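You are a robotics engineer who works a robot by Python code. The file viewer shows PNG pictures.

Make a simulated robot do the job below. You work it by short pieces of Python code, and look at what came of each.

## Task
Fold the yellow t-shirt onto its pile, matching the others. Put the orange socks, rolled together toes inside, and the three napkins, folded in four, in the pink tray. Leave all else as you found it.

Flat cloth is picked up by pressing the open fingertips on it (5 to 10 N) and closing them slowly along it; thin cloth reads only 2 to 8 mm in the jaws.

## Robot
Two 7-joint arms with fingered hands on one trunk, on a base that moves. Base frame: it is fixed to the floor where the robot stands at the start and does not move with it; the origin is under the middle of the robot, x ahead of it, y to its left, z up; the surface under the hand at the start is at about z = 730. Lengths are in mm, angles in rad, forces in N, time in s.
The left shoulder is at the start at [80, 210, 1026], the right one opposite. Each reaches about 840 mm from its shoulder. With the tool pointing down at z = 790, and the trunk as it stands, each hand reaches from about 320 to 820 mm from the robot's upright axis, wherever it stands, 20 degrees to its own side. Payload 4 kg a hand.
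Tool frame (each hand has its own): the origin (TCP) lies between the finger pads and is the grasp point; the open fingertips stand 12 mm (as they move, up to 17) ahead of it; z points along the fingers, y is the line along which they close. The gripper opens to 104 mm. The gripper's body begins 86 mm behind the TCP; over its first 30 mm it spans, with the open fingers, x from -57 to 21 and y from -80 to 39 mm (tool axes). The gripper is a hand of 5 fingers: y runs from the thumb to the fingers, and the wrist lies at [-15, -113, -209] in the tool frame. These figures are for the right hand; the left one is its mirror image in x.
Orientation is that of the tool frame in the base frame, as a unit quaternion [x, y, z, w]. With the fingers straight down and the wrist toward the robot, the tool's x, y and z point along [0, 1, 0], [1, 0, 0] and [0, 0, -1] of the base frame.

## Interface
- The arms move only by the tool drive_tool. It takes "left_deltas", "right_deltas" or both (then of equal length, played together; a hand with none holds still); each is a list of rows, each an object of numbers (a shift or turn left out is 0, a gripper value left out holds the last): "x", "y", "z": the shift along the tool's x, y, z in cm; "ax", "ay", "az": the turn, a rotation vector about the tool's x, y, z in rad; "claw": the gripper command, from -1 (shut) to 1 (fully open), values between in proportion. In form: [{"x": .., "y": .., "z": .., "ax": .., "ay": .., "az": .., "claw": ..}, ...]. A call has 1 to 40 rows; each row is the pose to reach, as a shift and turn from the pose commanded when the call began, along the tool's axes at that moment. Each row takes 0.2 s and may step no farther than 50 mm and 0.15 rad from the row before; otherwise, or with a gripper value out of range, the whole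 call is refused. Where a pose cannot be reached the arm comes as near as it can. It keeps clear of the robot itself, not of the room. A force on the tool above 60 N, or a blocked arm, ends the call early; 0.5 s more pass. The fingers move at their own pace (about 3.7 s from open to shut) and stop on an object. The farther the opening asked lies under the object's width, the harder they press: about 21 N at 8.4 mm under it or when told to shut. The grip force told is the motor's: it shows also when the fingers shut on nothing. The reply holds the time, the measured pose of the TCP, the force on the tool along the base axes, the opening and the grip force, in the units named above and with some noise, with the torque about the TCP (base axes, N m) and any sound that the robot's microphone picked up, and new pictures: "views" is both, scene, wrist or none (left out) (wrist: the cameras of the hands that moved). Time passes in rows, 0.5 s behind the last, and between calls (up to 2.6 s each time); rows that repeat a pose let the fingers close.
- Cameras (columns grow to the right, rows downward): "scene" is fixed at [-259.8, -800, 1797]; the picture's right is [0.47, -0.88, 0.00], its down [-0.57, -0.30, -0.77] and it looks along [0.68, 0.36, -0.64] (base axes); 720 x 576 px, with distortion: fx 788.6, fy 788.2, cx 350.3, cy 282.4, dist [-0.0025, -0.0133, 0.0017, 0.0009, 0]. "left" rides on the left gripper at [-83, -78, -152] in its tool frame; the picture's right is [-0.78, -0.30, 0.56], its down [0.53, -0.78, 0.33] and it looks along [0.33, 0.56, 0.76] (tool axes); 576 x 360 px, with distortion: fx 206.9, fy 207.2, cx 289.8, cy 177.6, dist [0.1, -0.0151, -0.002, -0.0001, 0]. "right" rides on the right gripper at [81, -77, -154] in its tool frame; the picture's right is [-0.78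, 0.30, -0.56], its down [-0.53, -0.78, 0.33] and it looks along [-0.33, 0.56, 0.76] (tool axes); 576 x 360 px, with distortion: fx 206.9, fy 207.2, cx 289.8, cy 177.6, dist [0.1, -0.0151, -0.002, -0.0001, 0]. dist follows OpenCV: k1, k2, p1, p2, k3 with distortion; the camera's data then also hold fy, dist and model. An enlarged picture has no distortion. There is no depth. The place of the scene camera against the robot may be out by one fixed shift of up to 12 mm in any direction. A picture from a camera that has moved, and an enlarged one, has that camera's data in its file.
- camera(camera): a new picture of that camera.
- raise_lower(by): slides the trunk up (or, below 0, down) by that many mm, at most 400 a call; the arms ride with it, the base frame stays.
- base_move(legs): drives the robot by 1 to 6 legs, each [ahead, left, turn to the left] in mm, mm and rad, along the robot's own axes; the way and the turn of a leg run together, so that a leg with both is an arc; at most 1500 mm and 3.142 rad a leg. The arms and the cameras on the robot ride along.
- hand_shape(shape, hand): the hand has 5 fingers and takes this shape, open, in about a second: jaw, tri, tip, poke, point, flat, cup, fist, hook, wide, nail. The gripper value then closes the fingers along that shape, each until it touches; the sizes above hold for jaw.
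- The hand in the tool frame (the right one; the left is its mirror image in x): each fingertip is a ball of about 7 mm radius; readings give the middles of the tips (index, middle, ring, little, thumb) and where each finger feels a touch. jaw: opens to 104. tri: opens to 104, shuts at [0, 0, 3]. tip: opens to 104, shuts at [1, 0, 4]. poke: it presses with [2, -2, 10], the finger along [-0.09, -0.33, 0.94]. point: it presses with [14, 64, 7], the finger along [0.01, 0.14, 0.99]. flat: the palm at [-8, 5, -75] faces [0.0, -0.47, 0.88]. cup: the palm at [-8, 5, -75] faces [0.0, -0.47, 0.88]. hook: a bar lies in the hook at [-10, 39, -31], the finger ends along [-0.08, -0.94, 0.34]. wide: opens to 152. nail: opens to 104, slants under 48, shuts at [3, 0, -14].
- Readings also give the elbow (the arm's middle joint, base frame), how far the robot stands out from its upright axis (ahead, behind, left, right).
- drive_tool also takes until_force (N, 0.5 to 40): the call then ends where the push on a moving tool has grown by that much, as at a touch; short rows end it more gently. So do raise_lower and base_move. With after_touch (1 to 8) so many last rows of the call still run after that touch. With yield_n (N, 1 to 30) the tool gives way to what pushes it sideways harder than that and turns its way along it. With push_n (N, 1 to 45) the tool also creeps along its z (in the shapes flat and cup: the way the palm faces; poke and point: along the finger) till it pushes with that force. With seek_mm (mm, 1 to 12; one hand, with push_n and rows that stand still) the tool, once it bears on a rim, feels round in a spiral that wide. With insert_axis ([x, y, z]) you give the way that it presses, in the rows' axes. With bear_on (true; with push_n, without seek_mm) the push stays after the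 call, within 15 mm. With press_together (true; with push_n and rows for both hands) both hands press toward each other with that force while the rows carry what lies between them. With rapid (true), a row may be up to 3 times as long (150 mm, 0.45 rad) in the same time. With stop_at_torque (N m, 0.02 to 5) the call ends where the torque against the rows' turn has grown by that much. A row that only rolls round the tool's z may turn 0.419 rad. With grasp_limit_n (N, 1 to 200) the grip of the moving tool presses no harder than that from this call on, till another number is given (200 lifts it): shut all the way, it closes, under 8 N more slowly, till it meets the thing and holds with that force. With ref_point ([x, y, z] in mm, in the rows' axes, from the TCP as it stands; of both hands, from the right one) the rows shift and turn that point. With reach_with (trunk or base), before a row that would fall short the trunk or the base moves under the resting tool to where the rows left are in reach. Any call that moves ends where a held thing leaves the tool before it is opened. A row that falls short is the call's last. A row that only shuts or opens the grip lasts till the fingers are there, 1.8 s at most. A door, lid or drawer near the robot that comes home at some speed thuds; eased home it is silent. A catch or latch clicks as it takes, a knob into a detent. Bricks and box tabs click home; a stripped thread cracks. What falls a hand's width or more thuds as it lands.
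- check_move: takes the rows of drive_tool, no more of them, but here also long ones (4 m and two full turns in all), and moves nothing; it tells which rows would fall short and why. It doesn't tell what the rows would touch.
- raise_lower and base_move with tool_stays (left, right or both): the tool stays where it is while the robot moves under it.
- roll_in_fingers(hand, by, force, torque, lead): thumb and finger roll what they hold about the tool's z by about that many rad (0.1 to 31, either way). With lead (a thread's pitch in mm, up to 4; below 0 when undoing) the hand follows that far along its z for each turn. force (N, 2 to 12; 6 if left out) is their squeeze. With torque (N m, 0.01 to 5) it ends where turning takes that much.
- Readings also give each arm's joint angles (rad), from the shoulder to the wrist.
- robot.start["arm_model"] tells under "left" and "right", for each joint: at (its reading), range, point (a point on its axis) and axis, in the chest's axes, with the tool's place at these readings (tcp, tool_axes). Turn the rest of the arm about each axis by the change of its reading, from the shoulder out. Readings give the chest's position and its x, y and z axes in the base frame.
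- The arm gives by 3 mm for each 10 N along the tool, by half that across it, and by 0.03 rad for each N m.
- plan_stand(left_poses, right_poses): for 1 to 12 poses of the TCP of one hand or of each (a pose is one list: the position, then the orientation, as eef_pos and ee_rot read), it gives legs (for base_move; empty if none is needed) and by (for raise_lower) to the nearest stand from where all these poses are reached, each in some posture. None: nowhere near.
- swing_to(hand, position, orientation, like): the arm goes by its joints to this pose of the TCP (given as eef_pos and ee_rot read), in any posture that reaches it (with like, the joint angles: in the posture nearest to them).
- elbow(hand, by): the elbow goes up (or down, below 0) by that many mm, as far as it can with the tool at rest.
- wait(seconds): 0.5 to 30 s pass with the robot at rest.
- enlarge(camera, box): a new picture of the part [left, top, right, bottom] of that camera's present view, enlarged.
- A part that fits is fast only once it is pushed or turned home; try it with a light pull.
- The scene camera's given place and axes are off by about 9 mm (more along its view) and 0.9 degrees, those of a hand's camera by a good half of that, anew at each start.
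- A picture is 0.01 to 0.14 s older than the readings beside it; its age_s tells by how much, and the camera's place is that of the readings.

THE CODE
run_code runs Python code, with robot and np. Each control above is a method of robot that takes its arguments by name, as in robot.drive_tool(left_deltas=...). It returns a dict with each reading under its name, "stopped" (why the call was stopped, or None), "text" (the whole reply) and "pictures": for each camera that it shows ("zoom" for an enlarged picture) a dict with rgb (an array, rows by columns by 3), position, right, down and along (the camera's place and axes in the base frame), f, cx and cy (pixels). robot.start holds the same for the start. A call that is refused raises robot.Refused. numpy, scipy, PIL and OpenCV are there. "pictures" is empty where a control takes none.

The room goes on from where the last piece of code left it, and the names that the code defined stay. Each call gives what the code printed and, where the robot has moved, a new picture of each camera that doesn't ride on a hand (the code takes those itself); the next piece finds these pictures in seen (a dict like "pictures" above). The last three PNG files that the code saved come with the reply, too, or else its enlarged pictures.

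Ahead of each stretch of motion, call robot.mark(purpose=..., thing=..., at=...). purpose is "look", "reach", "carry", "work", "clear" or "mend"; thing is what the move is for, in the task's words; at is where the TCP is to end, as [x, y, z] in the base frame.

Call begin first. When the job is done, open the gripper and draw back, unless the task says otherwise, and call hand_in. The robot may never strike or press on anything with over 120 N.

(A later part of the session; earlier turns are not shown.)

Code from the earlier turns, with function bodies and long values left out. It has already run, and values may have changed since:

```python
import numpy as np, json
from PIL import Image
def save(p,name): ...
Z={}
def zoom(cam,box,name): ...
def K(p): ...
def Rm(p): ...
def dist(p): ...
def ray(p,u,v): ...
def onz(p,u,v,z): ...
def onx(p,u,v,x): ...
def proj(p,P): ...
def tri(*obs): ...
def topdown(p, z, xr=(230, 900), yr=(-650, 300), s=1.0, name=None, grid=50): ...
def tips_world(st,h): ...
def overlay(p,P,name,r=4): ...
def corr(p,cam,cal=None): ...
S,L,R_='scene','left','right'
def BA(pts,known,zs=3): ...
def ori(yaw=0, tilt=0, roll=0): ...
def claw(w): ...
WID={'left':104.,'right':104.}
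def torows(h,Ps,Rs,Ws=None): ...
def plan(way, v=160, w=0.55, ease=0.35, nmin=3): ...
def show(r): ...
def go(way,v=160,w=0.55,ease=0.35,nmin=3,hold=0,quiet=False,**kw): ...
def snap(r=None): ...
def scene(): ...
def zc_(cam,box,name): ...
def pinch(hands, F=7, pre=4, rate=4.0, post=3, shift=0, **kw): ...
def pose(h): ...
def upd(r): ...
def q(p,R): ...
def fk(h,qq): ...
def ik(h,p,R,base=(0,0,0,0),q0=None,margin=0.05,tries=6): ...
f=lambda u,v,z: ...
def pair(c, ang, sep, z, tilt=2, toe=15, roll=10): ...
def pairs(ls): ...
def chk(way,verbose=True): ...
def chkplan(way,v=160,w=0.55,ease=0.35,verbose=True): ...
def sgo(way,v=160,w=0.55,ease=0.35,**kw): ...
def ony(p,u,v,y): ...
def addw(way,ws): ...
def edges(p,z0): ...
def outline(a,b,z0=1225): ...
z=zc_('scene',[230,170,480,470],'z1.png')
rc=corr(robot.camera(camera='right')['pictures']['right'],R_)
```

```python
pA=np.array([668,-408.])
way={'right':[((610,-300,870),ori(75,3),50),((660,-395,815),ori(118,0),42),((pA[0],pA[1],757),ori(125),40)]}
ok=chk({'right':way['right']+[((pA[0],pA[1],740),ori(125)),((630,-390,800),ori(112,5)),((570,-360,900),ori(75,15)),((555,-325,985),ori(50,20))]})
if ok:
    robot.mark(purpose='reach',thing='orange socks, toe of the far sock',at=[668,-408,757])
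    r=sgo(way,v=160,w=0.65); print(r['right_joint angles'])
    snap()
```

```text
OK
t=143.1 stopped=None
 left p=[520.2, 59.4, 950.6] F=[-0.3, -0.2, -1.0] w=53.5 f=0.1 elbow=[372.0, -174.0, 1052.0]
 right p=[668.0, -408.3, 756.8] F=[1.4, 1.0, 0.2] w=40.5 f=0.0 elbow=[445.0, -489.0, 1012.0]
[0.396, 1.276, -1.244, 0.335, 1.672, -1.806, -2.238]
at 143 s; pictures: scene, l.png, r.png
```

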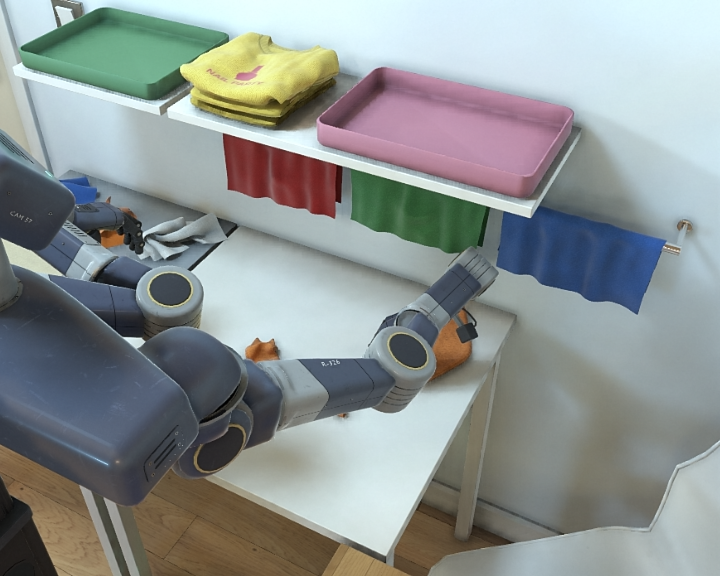

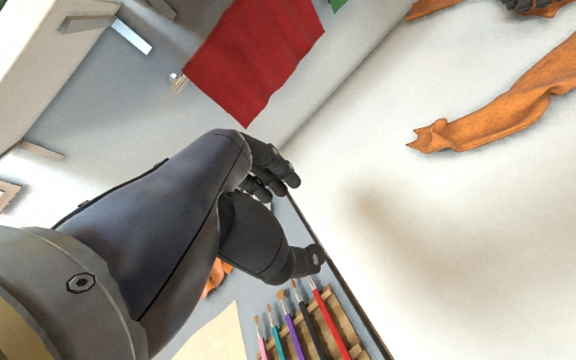

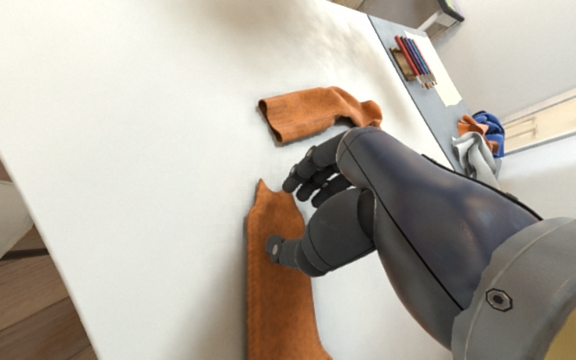

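```python
r=pinch(['right'],F=6,pre=5)
if r['right_gripper_width']>2.5:
    robot.mark(purpose='carry',thing='orange socks, far sock onto the other',at=[572,-325,1000])
    r=sgo({'right':[((645,-402,800),ori(115,3)),((600,-375,900),ori(85,12)),((572,-325,1000),ori(55,18))]},v=130,ease=0.5,hold=3)
snap(); zc_('scene',[230,170,480,470],'z1.png');
```

```text
t=147.5 stopped=None
 left p=[520.3, 59.7, 950.5] F=[-0.2, -0.5, -0.9] w=53.5 f=0.1 elbow=[372.0, -174.0, 1052.0]
 right p=[668.6, -407.4, 742.9] F=[-0.1, 0.4, 5.6] w=7.9 f=21.0 elbow=[448.0, -481.0, 1009.0]
t=151.2 stopped=None
 left p=[520.3, 59.4, 950.6] F=[0.8, 0.2, 1.1] w=53.5 f=0.1 elbow=[372.0, -174.0, 1052.0]
 right p=[571.1, -325.5, 999.9] F=[0.1, -1.3, -1.1] w=6.8 f=21.3 elbow=[293.0, -612.0, 975.0]
at 151 s; pictures: scene, l.png, r.png, z1.png
```

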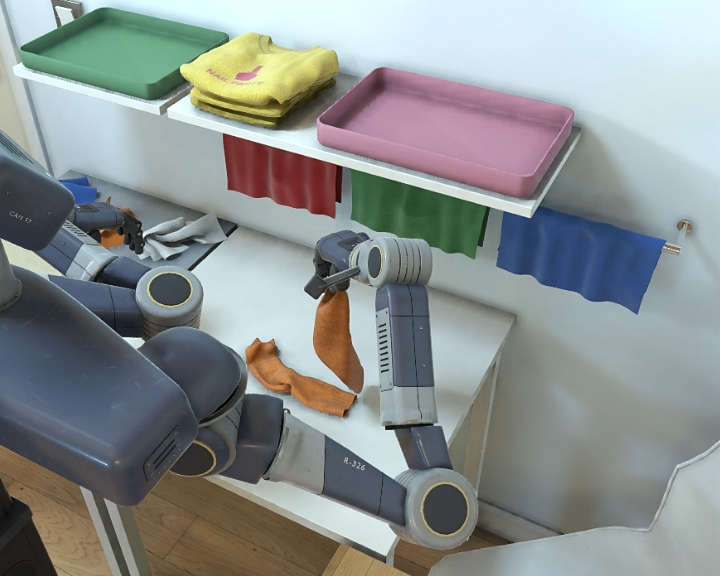

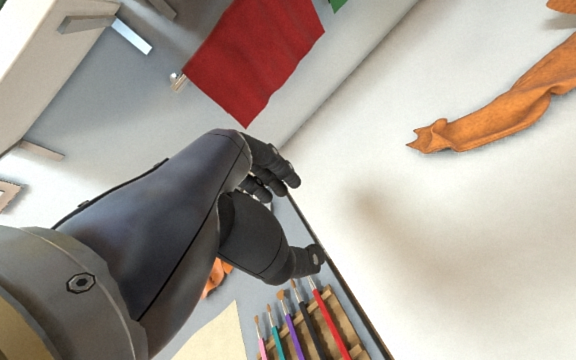

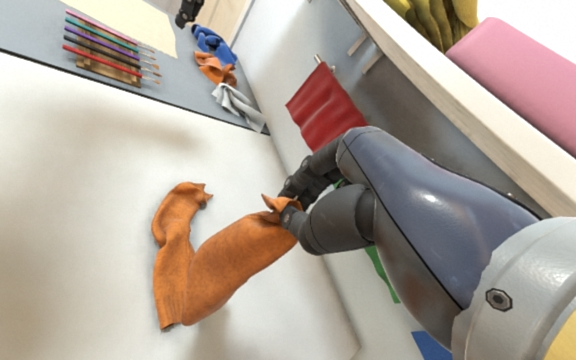

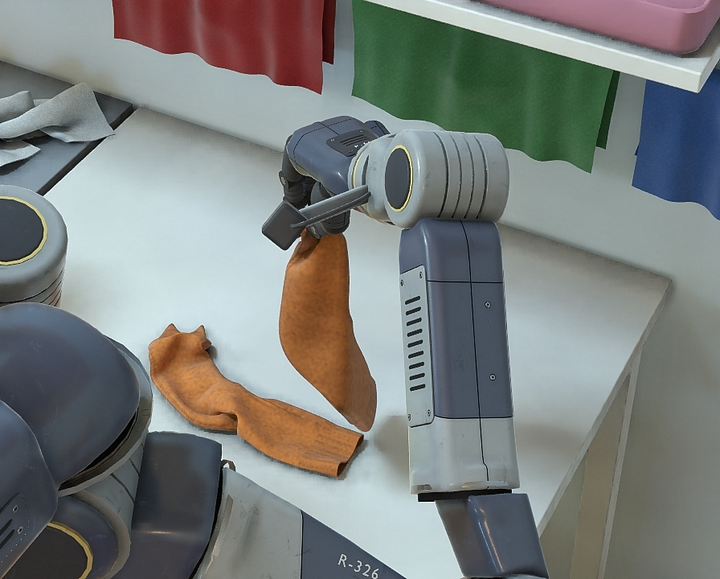

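```python
z=Z['z1.png']
print(tri((z,368,431),(Z['left'],549,8)),tri((z,368,431),(Z['right'],190,324)),'heel',tri((z,283,345),(Z['right'],200,247)))
print('B cuff',onz(z,363,436,738).round(),onz(z,339,476,736).round(),'B heel',onz(z,238,433,738).round(),onz(z,240,386,740).round(),'toe',onz(z,171,324,738).round(),onz(z,201,325,738).round())
zc_('left',[480,0,576,90],'z2.png');zc_('right',[140,170,320,350],'z3.png');
```

```text
(array([ 624.4, -358.2,  749.6]), [20.8, 20.8]) (array([ 567.3, -371.7,  781.3]), [5.9, 5.9]) heel (array([ 545.6, -305.6,  879.3]), [2.1, 2.1])
B cuff [ 599. -357.  738.] [ 549. -359.  736.] B heel [ 550. -253.  738.] [ 600. -225.  740.] toe [ 643. -119.  738.] [ 655. -147.  738.]
at 153 s; pictures: z2.png, z3.png
```

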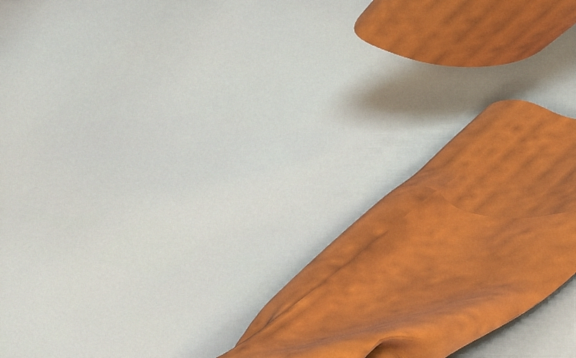

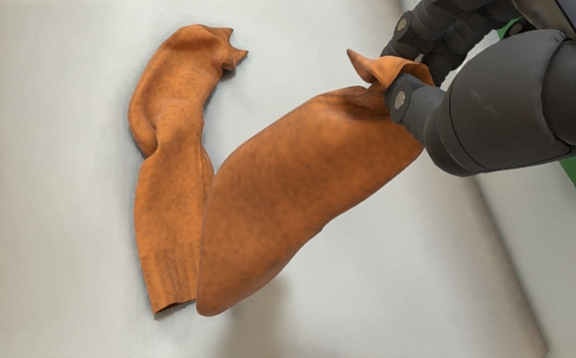

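```python
for uv in ((375,385),(376,405),(365,431)):
    print(uv,tri((z,*uv),(Z['z2.png'],356,30)),tri((z,*uv),(Z['z2.png'],530,58)))
print(tri((z,365,431),(Z['z3.png'],205,314)))
```

```text
(375, 385) (array([ 635.1, -351.7,  773.3]), [2.6, 2.6]) (array([ 604.8, -355.6,  775.7]), [19.1, 19.1])
(376, 405) (array([ 632.8, -357.7,  762.8]), [10.8, 10.8]) (array([ 602.7, -362. ,  764.3]), [11.4, 11.4])
(365, 431) (array([ 622.4, -357.2,  755.2]), [23.7, 23.7]) (array([ 593.7, -362.2,  754.9]), [1.3, 1.3])
(array([ 560. , -374.3,  790.5]), [4.3, 4.3])
at 153 s; pictures: none, as the robot has not moved
```

```python
robot.mark(purpose='carry',thing='orange socks, far sock onto the other',at=[634,-140,757])
r=sgo({'right':[((538,-336,988),ori(55,15)),((538,-325,968),ori(55,12)),((548,-280,925),ori(52,8)),((570,-225,865),ori(48,4)),((604,-175,805),ori(42,0)),((634,-140,758),ori(38,-3))]},v=90)
snap(); zc_('scene',[200,260,400,440],'z1.png');
```

```text
t=157.9 stopped=None
 left p=[520.3, 60.1, 950.5] F=[0.3, 0.2, 0.2] w=53.5 f=0.0 elbow=[372.0, -174.0, 1052.0]
 right p=[633.2, -140.1, 757.0] F=[-1.0, 1.0, -0.9] w=6.6 f=20.9 elbow=[414.0, -473.0, 939.0]
at 158 s; pictures: scene, l.png, r.png, z1.png
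```

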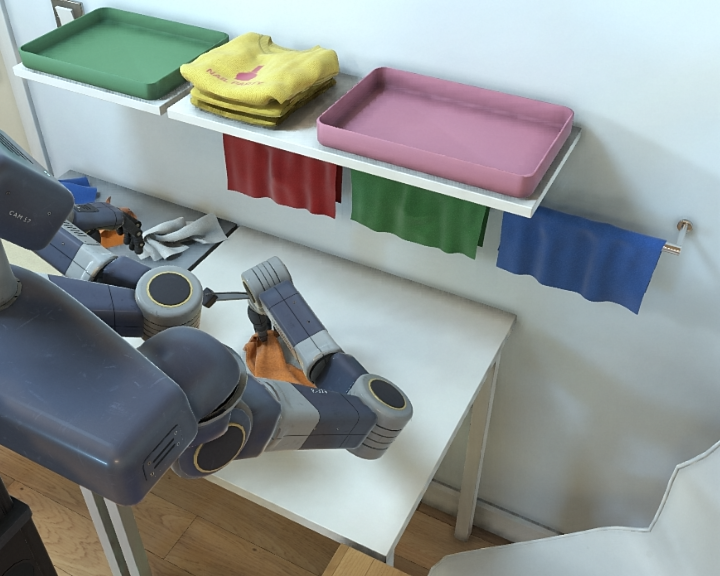

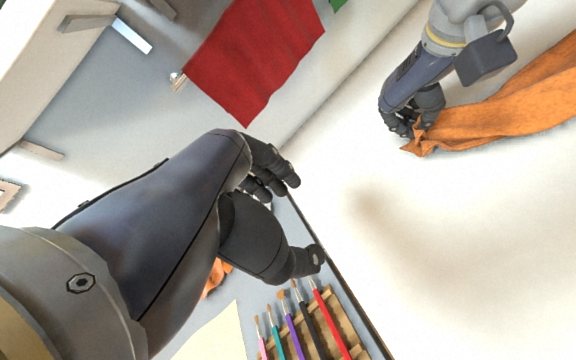

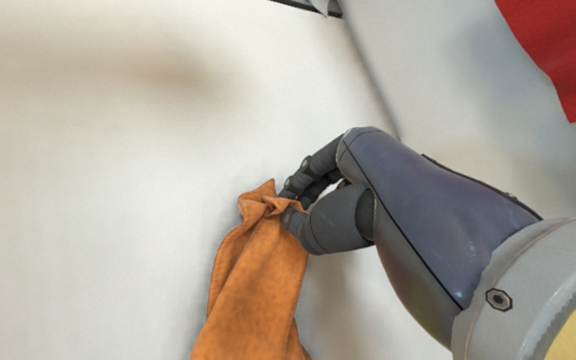

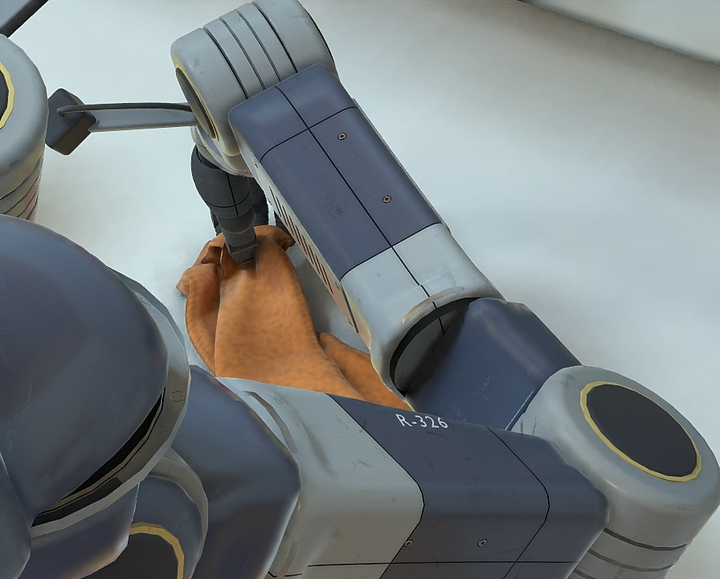

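```python
Image.fromarray(np.hstack([topdown(Z[k],742,xr=(480,720),yr=(-420,-80),s=1.5) for k in('right','left')])).save('a.png')
zc_('left',[390,20,576,180],'z2.png'); zc_('right',[170,160,340,360],'z3.png');
```

```text
at 158 s; pictures: a.png, z2.png, z3.png
```

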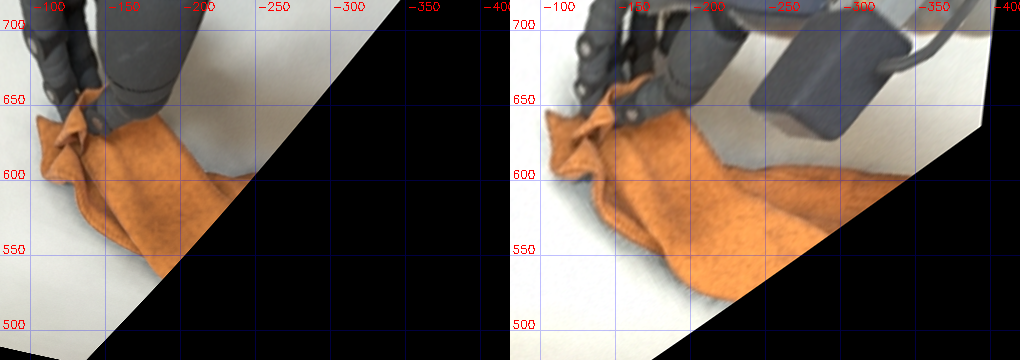

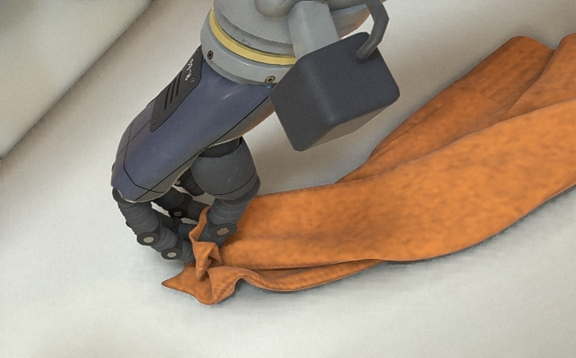

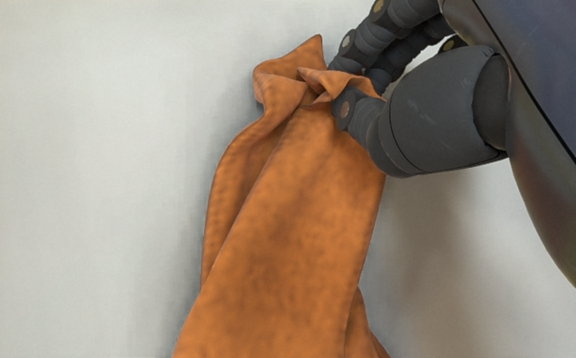

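```python
robot.mark(purpose='work',thing='orange socks, spread the toes flat on each other',at=[630,-143,746])
r=sgo({'right':[((612,-160,752),ori(43,0))]},v=60,quiet=True)
n=10
rows=[dict(x=0.) for _ in range(3)]+[dict(y=2.4*(i+1)/n,claw=claw(7+47*(i+1)/n)) for i in range(n)]+[dict(y=2.4)]
r=upd(robot.drive_tool(right_deltas=rows,push_n=3.5)); WID['right']=54; show(r)
zc_('left',[380,20,576,190],'z2.png'); zc_('right',[170,130,370,360],'z3.png');
```

```text
t=162.5 stopped=None
 left p=[520.3, 60.0, 950.5] F=[0.5, 0.2, 0.3] w=53.5 f=0.1 elbow=[372.0, -174.0, 1052.0]
 right p=[629.6, -143.4, 752.3] F=[-0.2, 0.1, -1.4] w=53.2 f=0.0 elbow=[398.0, -486.0, 928.0]
at 162 s; pictures: scene, z2.png, z3.png
```

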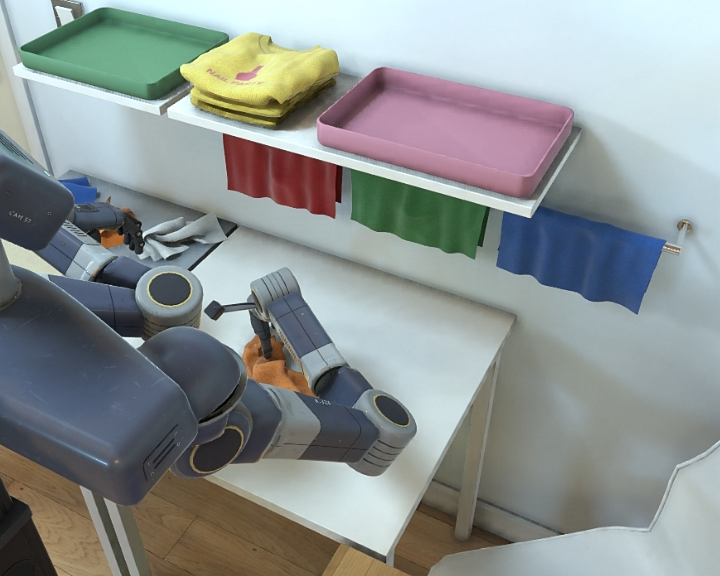

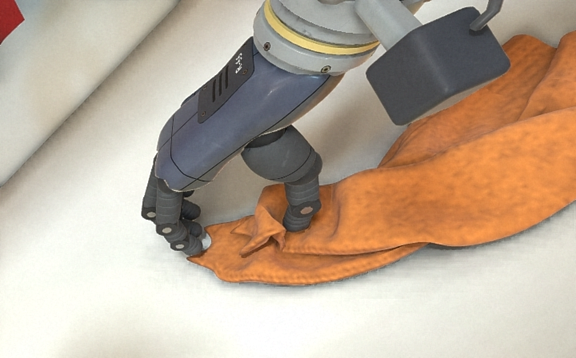

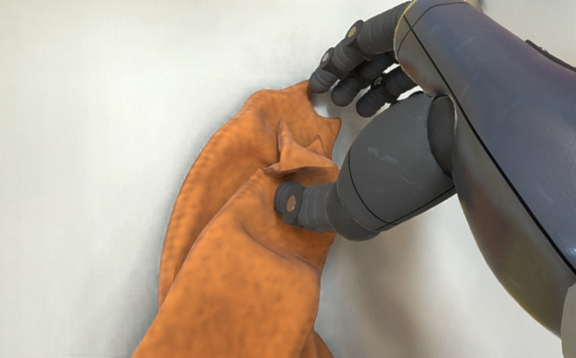

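```python
robot.mark(purpose='reach',thing='orange socks, both toes',at=[614,-158,743])
r=pinch(['right'],F=6,pre=5,shift=-20)
zc_('left',[380,20,576,190],'z2.png')
if r['right_gripper_width']>4:
    robot.mark(purpose='work',thing='orange socks, line up the pair',at=[570,-270,1005])
    r=sgo({'right':[((606,-175,810),ori(45,3)),((585,-230,920),ori(50,10)),((570,-270,1005),ori(55,15))]},v=130,ease=0.5,hold=3)
zc_('scene',[210,190,450,450],'z1.png'); zc_('right',[130,150,350,360],'z3.png');
```

```text
t=167.4 stopped=None
 left p=[520.1, 60.0, 950.6] F=[0.2, -0.3, 0.4] w=53.5 f=0.0 elbow=[372.0, -174.0, 1052.0]
 right p=[615.6, -157.2, 742.9] F=[1.7, 1.8, 6.8] w=9.2 f=21.3 elbow=[380.0, -498.0, 917.0]
t=171.3 stopped=None
 left p=[520.3, 59.5, 950.6] F=[0.0, -0.4, -0.2] w=53.5 f=0.0 elbow=[372.0, -174.0, 1052.0]
 right p=[570.2, -269.7, 1006.2] F=[-1.8, 0.7, -0.9] w=5.9 f=20.8 elbow=[341.0, -596.0, 994.0]
at 171 s; pictures: scene, z2.png, z1.png, z3.png
```

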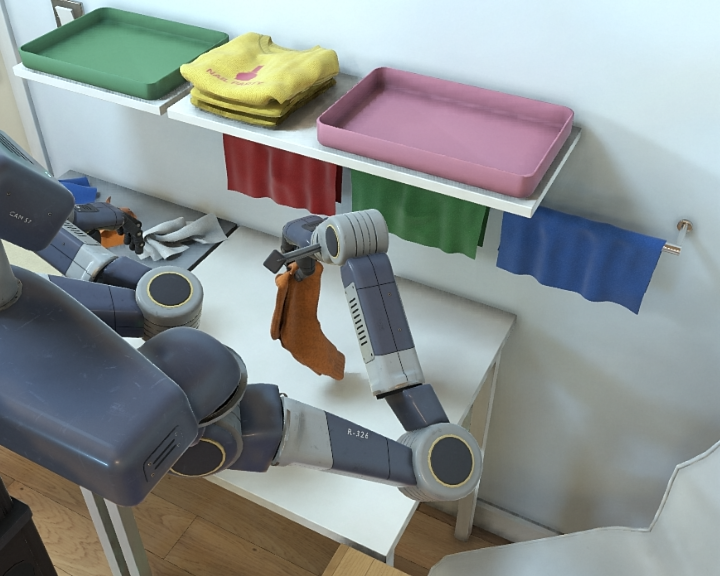

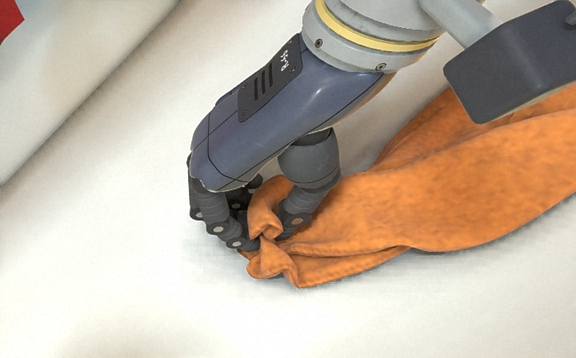

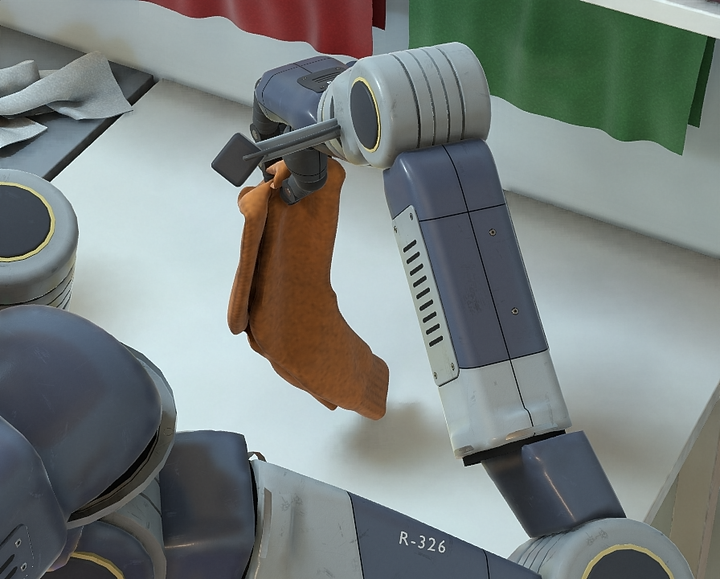

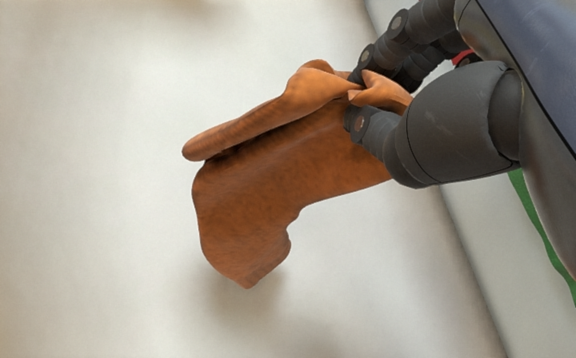

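```python
z,b=Z['z1.png'],Z['z3.png']
print('cuff low',tri((z,380,419),(b,247,289)),'cuff up',tri((z,389,368),(b,290,240)),'heelB',tri((z,236,333),(b,184,153)),'inner',tri((z,333,290),(b,301,210)),'toeB',tri((z,241,198),(b,305,68)))
lc=zc_('left',[400,0,576,150],'z2.png')
```

```text
cuff low (array([ 592.4, -327.2,  777.1]), [1.6, 1.6]) cuff up (array([ 646.4, -303.8,  772.6]), [1.1, 1.1]) heelB (array([ 521.5, -243.2,  893.2]), [2.2, 2.2]) inner (array([ 579.9, -294.4,  909.4]), [0.4, 0.4]) toeB (array([ 529. , -253.7, 1019.9]), [0.9, 0.9])
at 173 s; pictures: z2.png
```

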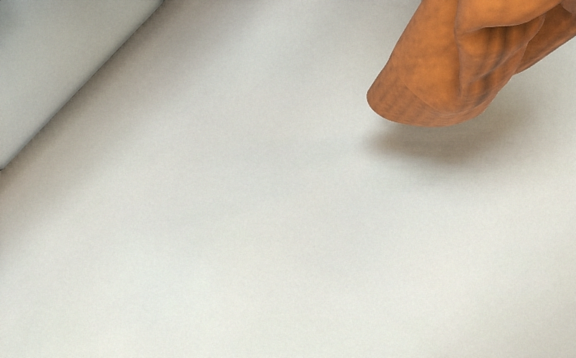

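```python
robot.mark(purpose='work',thing='orange socks, lay the pair out',at=[642,-118,756])
r=sgo({'right':[((553,-318,975),ori(58,12)),((552,-300,952),ori(60,10)),((562,-250,905),ori(60,5)),((588,-195,845),ori(58,0)),((618,-148,790),ori(55,0)),((642,-116,757),ori(55,0))]},v=100)
zc_('left',[370,0,576,190],'z2.png'); zc_('right',[130,130,370,360],'z3.png')
Image.fromarray(np.hstack([topdown(Z[k],742,xr=(480,720),yr=(-420,-60),s=1.4) for k in('z3.png','z2.png')])).save('a.png')
```

```text
t=177.1 stopped=None
 left p=[520.4, 60.1, 950.4] F=[0.2, -1.1, -0.5] w=53.5 f=0.0 elbow=[372.0, -175.0, 1052.0]
 right p=[641.8, -115.7, 756.4] F=[-1.9, 0.5, 1.1] w=5.5 f=21.2 elbow=[418.0, -463.0, 939.0]
at 177 s; pictures: scene, z2.png, z3.png, a.png
```

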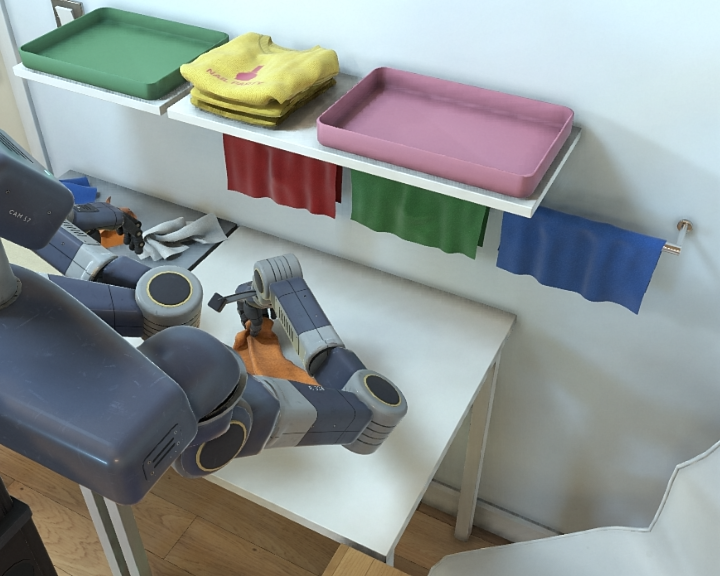

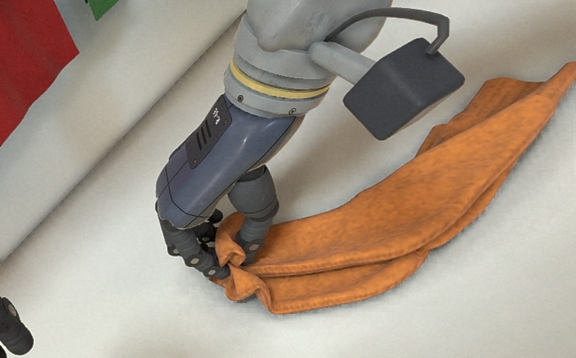

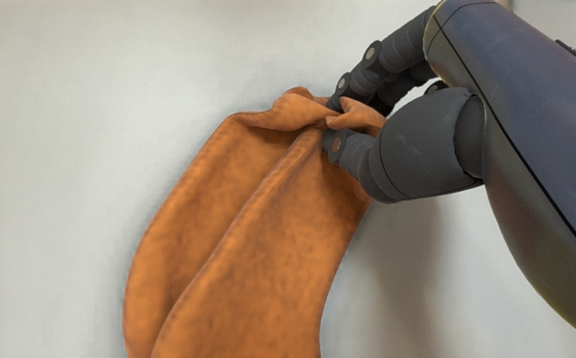

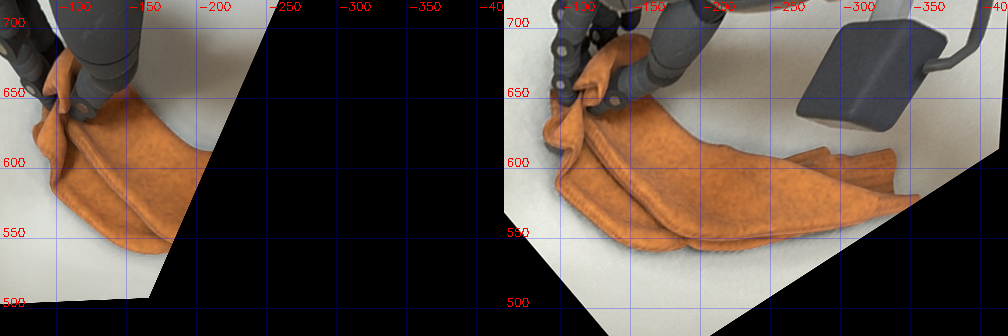

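```python
def ptool(p,R,dx=0,dy=0,dz=0): return np.array(p,float)+R.apply([dx,dy,dz])
robot.mark(purpose='work',thing='orange socks, roll from the toes',at=[616,-152,765])
R1=ori(55,50); p1=np.array([616,-152,765.])
way={'right':[((634,-127,770),ori(55,22)),((623,-142,772),ori(55,42)),(p1,R1)]}
assert chkplan(way); r=go(way,v=60,w=0.6)
zc_('left',[370,0,576,190],'z1.png')
p2=ptool(p1,R1,dy=9); u=np.array([np.cos(np.radians(55)),np.sin(np.radians(55)),0])
r=sgo({'right':[(p2,R1,24),(p2-u*30+[0,0,6],R1,28),(p2-u*45+[0,0,45],ori(58,30),44)]},v=70)
zc_('left',[370,0,576,190],'z2.png'); zc_('right',[130,100,370,360],'z3.png');
```

```text
t=179.6 stopped=None
 left p=[520.4, 59.9, 950.5] F=[0.4, -0.7, -0.7] w=53.5 f=0.1 elbow=[372.0, -174.0, 1052.0]
 right p=[616.7, -152.4, 764.9] F=[-1.2, -1.5, 1.1] w=5.7 f=21.3 elbow=[208.0, -447.0, 818.0]
t=182.9 stopped=None
 left p=[520.3, 59.7, 950.5] F=[-0.5, -0.7, -0.9] w=53.5 f=0.0 elbow=[372.0, -175.0, 1052.0]
 right p=[592.8, -184.0, 816.2] F=[-1.4, -0.6, 0.4] w=42.9 f=0.2 elbow=[271.0, -557.0, 893.0]
at 183 s; pictures: scene, z1.png, z2.png, z3.png
```

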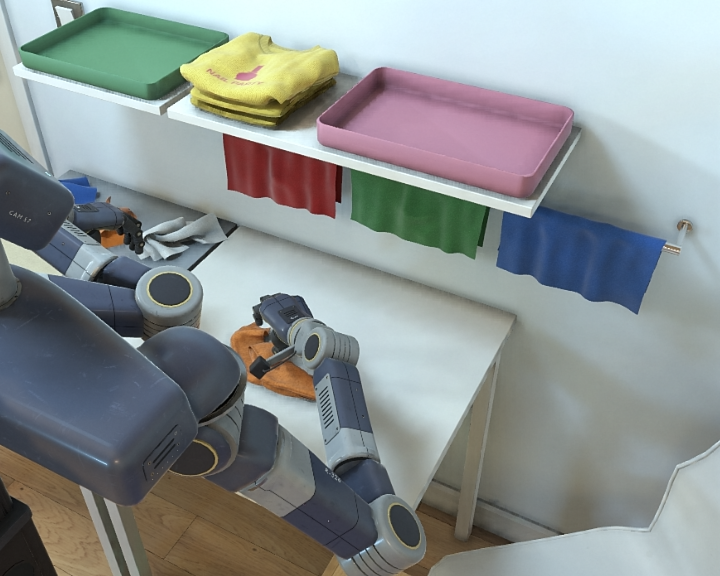

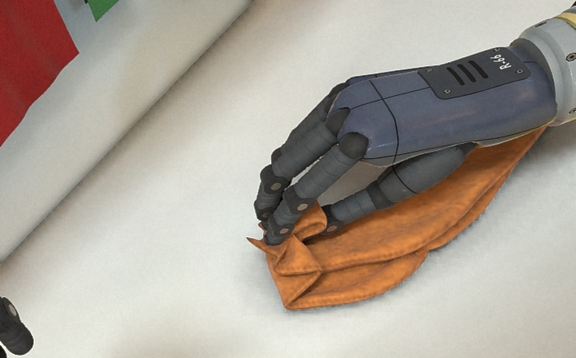

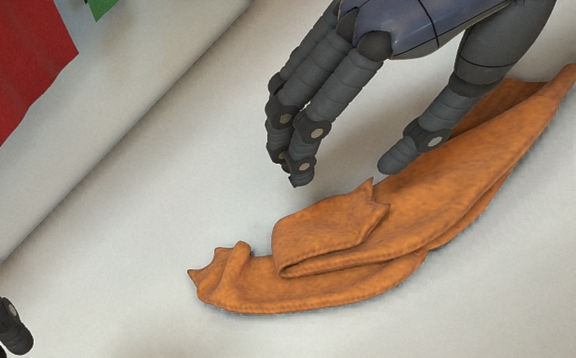

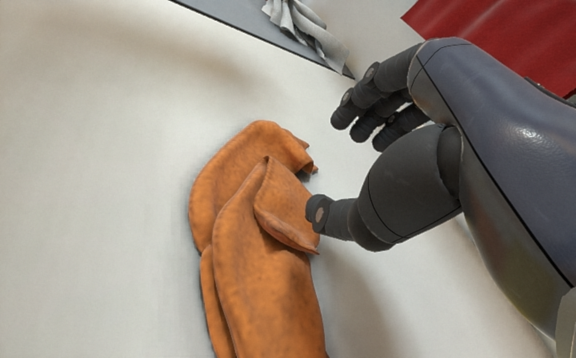

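```python
a,b=Z['z2.png'],Z['z3.png']
Image.fromarray(np.hstack([topdown(p,742,xr=(500,720),yr=(-300,-50),s=2,grid=25) for p in(b,a)])).save('a.png')
zc_('left',[420,70,530,180],'z1.png'); zc_('right',[220,170,330,290],'z4.png');
```

```text
at 183 s; pictures: a.png, z1.png, z4.png
```

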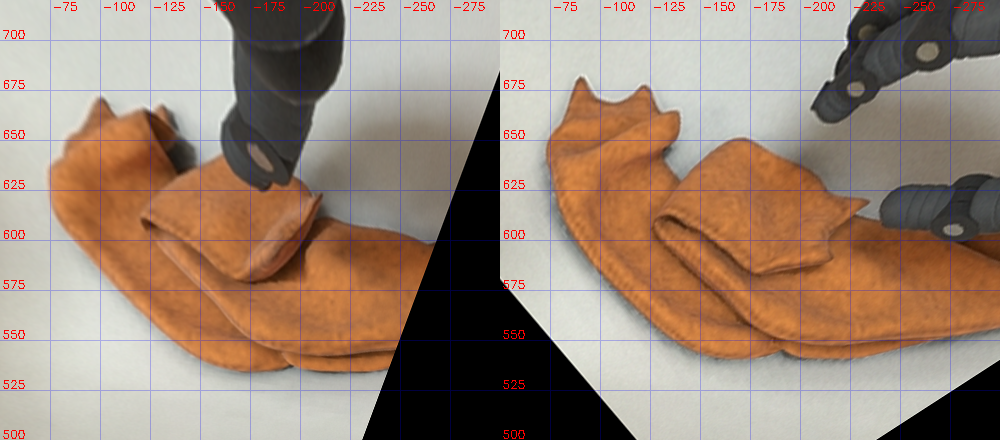

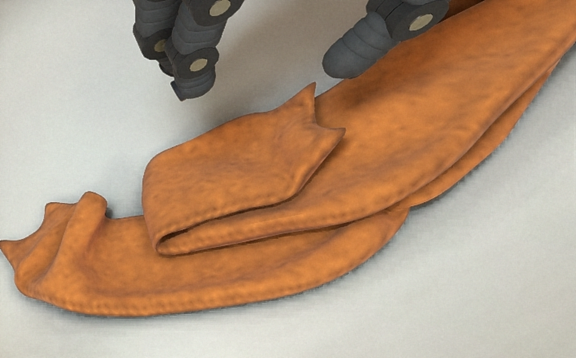

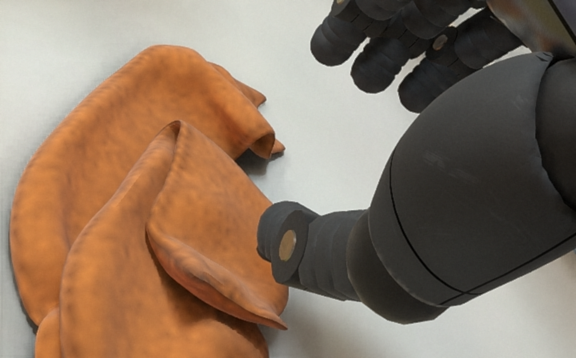

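```python
def tcp_for(tipxyz,R,w,digit='thumb'):
    off=[0,-(w/2+7.5),2.5] if digit=='thumb' else [-2,(w/2+7.5),3.7]
    return np.array(tipxyz,float)-R.apply(off)
Rs_=ori(55,24); w=40
robot.mark(purpose='work',thing='orange socks, shorten the first fold',at=list(tcp_for((631,-165,752),Rs_,w).round()))
r=sgo({'right':[(tcp_for((603,-200,775),Rs_,w),Rs_,w),(tcp_for((606,-197,752),Rs_,w),Rs_,w),(tcp_for((618,-181,751.5),Rs_,w),Rs_,w),(tcp_for((631,-163,752),Rs_,w),Rs_,w),(tcp_for((634,-159,785),Rs_,w),Rs_,w)]},v=55)
a=zc_('left',[400,50,550,200],'z1.png'); b=zc_('right',[180,150,360,360],'z3.png')
Image.fromarray(np.hstack([topdown(p,744,xr=(500,720),yr=(-300,-50),s=2,grid=25) for p in(b,a)])).save('a.png')
```

```text
t=186.2 stopped=None
 left p=[520.3, 59.8, 950.5] F=[-0.3, -1.0, -0.9] w=53.5 f=0.0 elbow=[372.0, -175.0, 1052.0]
 right p=[648.3, -139.2, 798.0] F=[-1.7, -0.1, -2.1] w=39.6 f=0.1 elbow=[349.0, -522.0, 908.0]
at 186 s; pictures: scene, z1.png, z3.png, a.png
```

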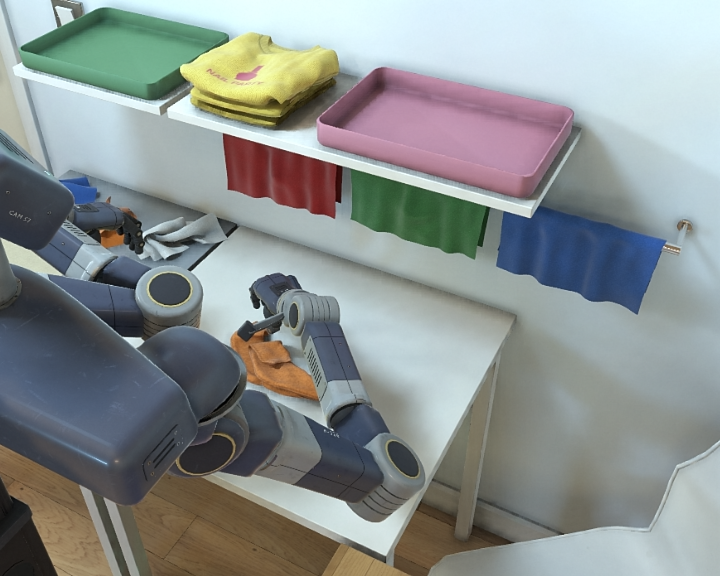

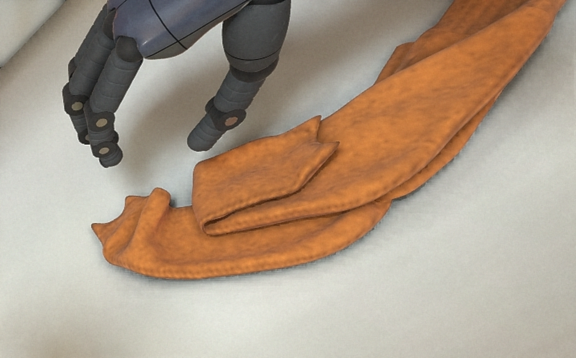

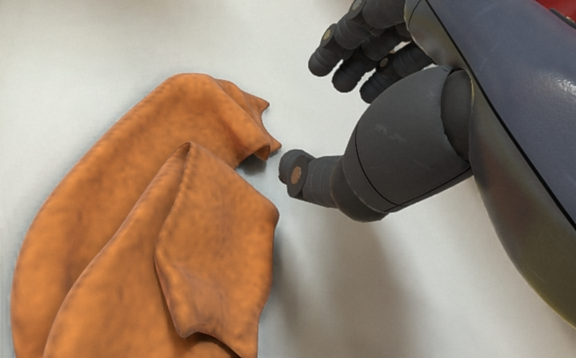

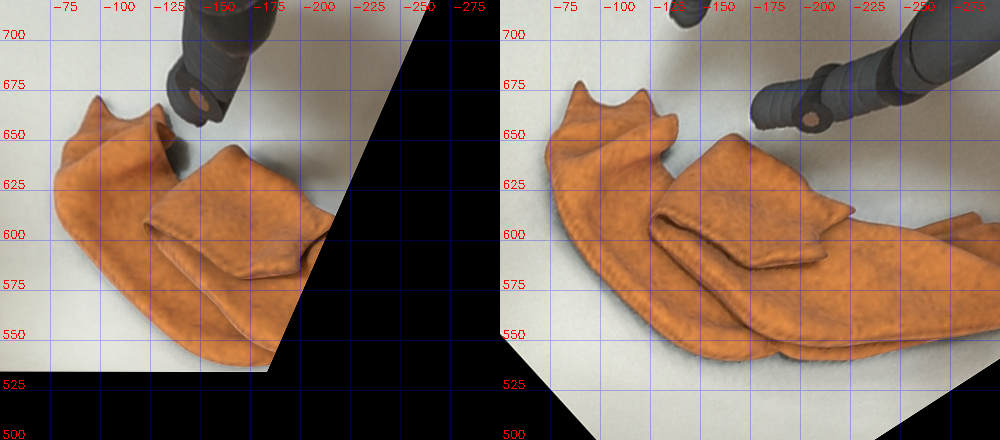

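```python
robot.mark(purpose='mend',thing='orange socks, shorten the first fold',at=[610,-182,748])
r=sgo({'right':[((615,-180,795),ori(55,8),20),((598,-200,775),ori(55,0),11),((597,-201,757),ori(55,0),11)]},v=90)
n=10
rows=[dict(x=0.) for _ in range(5)]+[dict(y=2.3*(i+1)/n,claw=claw(11+46*(i+1)/n)) for i in range(n)]+[dict(y=2.3)]
r=upd(robot.drive_tool(right_deltas=rows,push_n=5)); WID['right']=57; show(r); print(r['right_fingertips'])
a=zc_('left',[400,50,550,200],'z1.png'); b=zc_('right',[180,110,380,340],'z3.png')
Image.fromarray(np.hstack([topdown(p,742,xr=(500,720),yr=(-300,-50),s=2,grid=25) for p in(b,a)])).save('a.png')
```

```text
t=188.4 stopped=None
 left p=[520.3, 59.8, 950.5] F=[-0.1, -0.6, -0.3] w=53.5 f=0.1 elbow=[372.0, -175.0, 1052.0]
 right p=[596.4, -201.7, 757.0] F=[-0.5, -0.7, 0.6] w=10.6 f=4.9 elbow=[362.0, -542.0, 939.0]
t=191.8 stopped=None
 left p=[520.3, 59.8, 950.5] F=[0.0, -0.4, -0.7] w=53.5 f=0.0 elbow=[372.0, -175.0, 1052.0]
 right p=[609.5, -182.5, 756.7] F=[0.0, 0.6, 0.6] w=55.7 f=0.0 elbow=[379.0, -526.0, 941.0]
[[6.0, 35.4, 3.9], [-11.0, 34.7, 4.1], [-28.0, 35.6, -0.3], [-42.5, 37.5, -12.4], [-0.4, -37.0, 2.9]]
at 192 s; pictures: scene, z1.png, z3.png, a.png
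```

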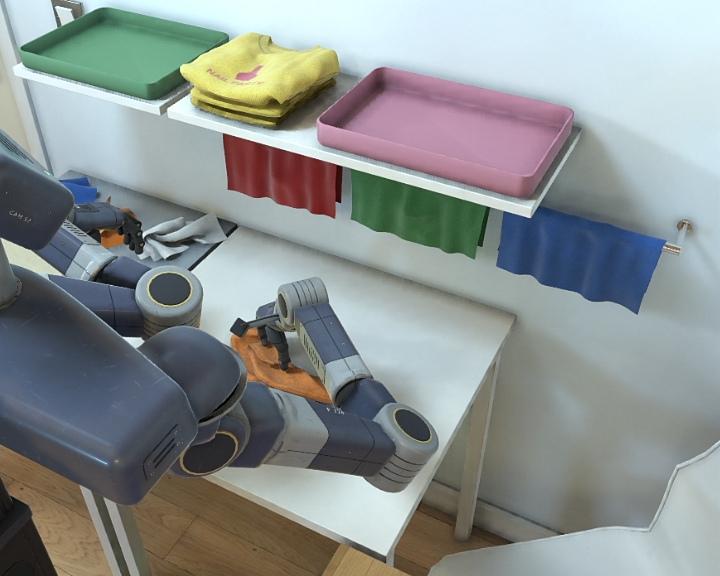

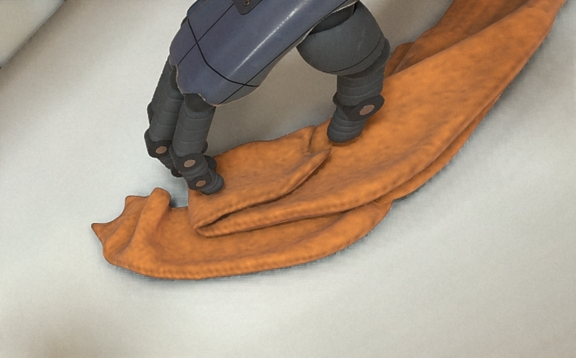

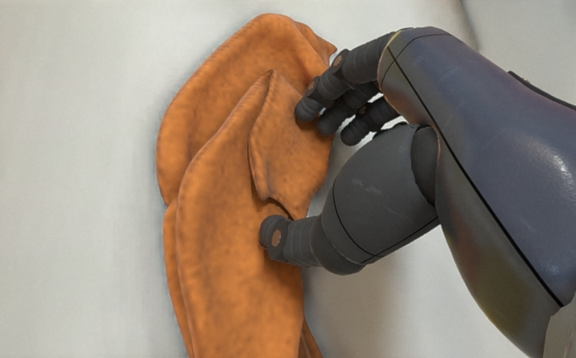

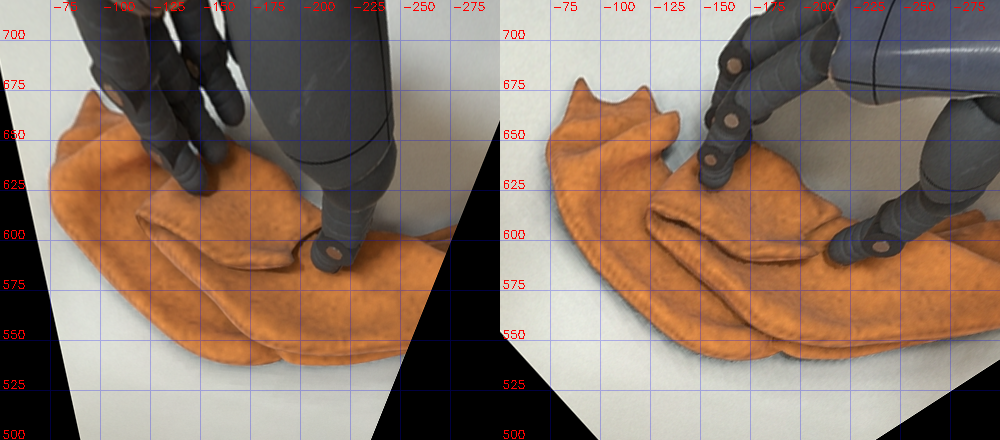

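```python
robot.mark(purpose='mend',thing='orange socks, shorten the first fold',at=[612,-180,746])
r=sgo({'right':[((606,-188,766),ori(55,0),46),((600,-197,762),ori(55,0),16),((600,-197,755),ori(55,0),16)]},v=60,quiet=True)
r=upd(robot.drive_tool(right_deltas=[dict(x=0.) for _ in range(7)],push_n=5)); show(r)
n=9
rows=[dict(y=2.1*(i+1)/n,claw=claw(16+42*(i+1)/n)) for i in range(n)]
r=upd(robot.drive_tool(right_deltas=rows)); WID['right']=58; show(r); print(r['right_fingertips'])
a=zc_('left',[400,50,550,200],'z1.png'); b=zc_('right',[180,110,380,340],'z3.png')
Image.fromarray(np.hstack([topdown(p,742,xr=(500,720),yr=(-300,-50),s=2,grid=25) for p in(b,a)])).save('a.png')
```

```text
t=196.7 stopped=None
 left p=[520.3, 59.8, 950.5] F=[0.2, -0.7, -0.6] w=53.5 f=0.1 elbow=[372.0, -175.0, 1052.0]
 right p=[599.6, -196.7, 747.9] F=[-1.6, 0.7, 0.9] w=14.3 f=0.0 elbow=[363.0, -536.0, 933.0]
t=198.9 stopped=None
 left p=[520.3, 59.8, 950.5] F=[0.0, -0.7, -0.8] w=53.5 f=0.1 elbow=[372.0, -175.0, 1052.0]
 right p=[612.1, -179.7, 747.6] F=[-1.6, -0.6, -0.3] w=57.2 f=0.0 elbow=[378.0, -521.0, 935.0]
[[5.7, 36.0, 4.1], [-10.8, 35.9, 4.5], [-28.2, 36.5, -0.5], [-42.1, 38.8, -12.3], [-0.9, -36.2, 2.9]]
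at 199 s; pictures: scene, z1.png, z3.png, a.png
```

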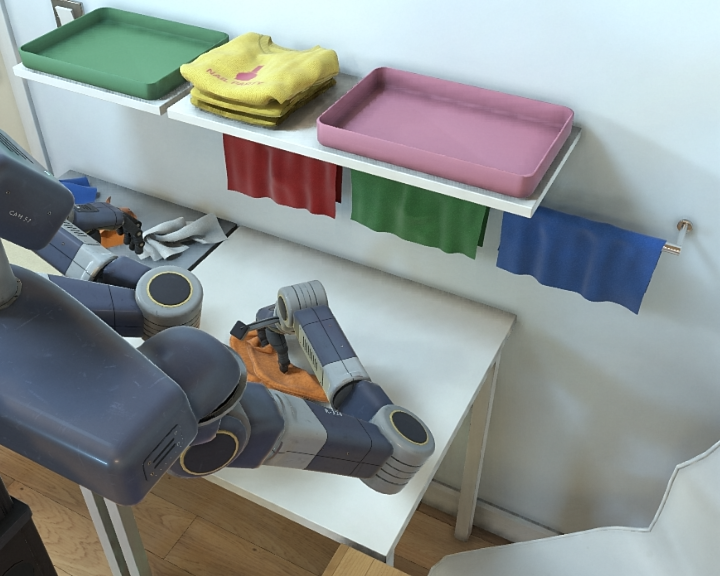

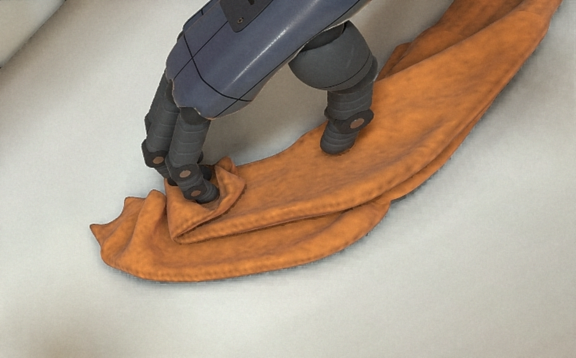

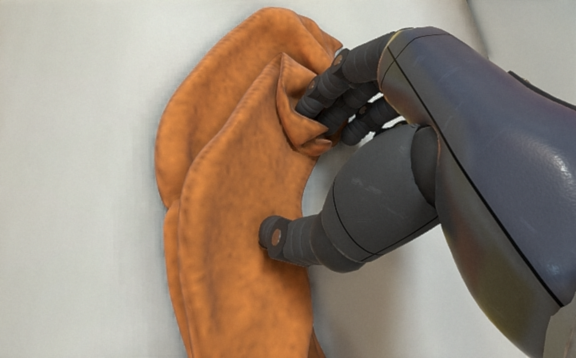

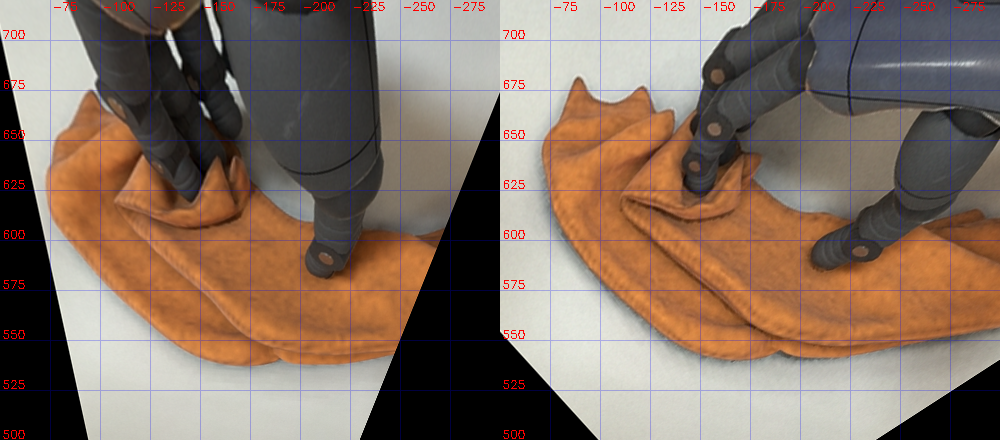

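```python
robot.mark(purpose='reach',thing='orange socks, lower toe',at=[668,-100,775])
r=sgo({'right':[((611,-181,778),ori(55,0),52),((640,-140,795),ori(48,0),36),((668,-100,785),ori(40,0),22)]},v=90)
a=zc_('left',[400,50,550,200],'z1.png'); b=zc_('right',[170,160,370,360],'z3.png')
Image.fromarray(np.hstack([topdown(p,740,xr=(500,720),yr=(-300,-50),s=2,grid=25) for p in(b,a)])).save('a.png')
```

```text
t=201.4 stopped=None
 left p=[520.3, 60.1, 950.4] F=[0.1, -0.4, -0.9] w=53.5 f=0.1 elbow=[372.0, -174.0, 1052.0]
 right p=[667.8, -100.0, 785.0] F=[-1.9, 0.0, 0.1] w=21.8 f=0.1 elbow=[441.0, -444.0, 963.0]
at 201 s; pictures: scene, z1.png, z3.png, a.png
```

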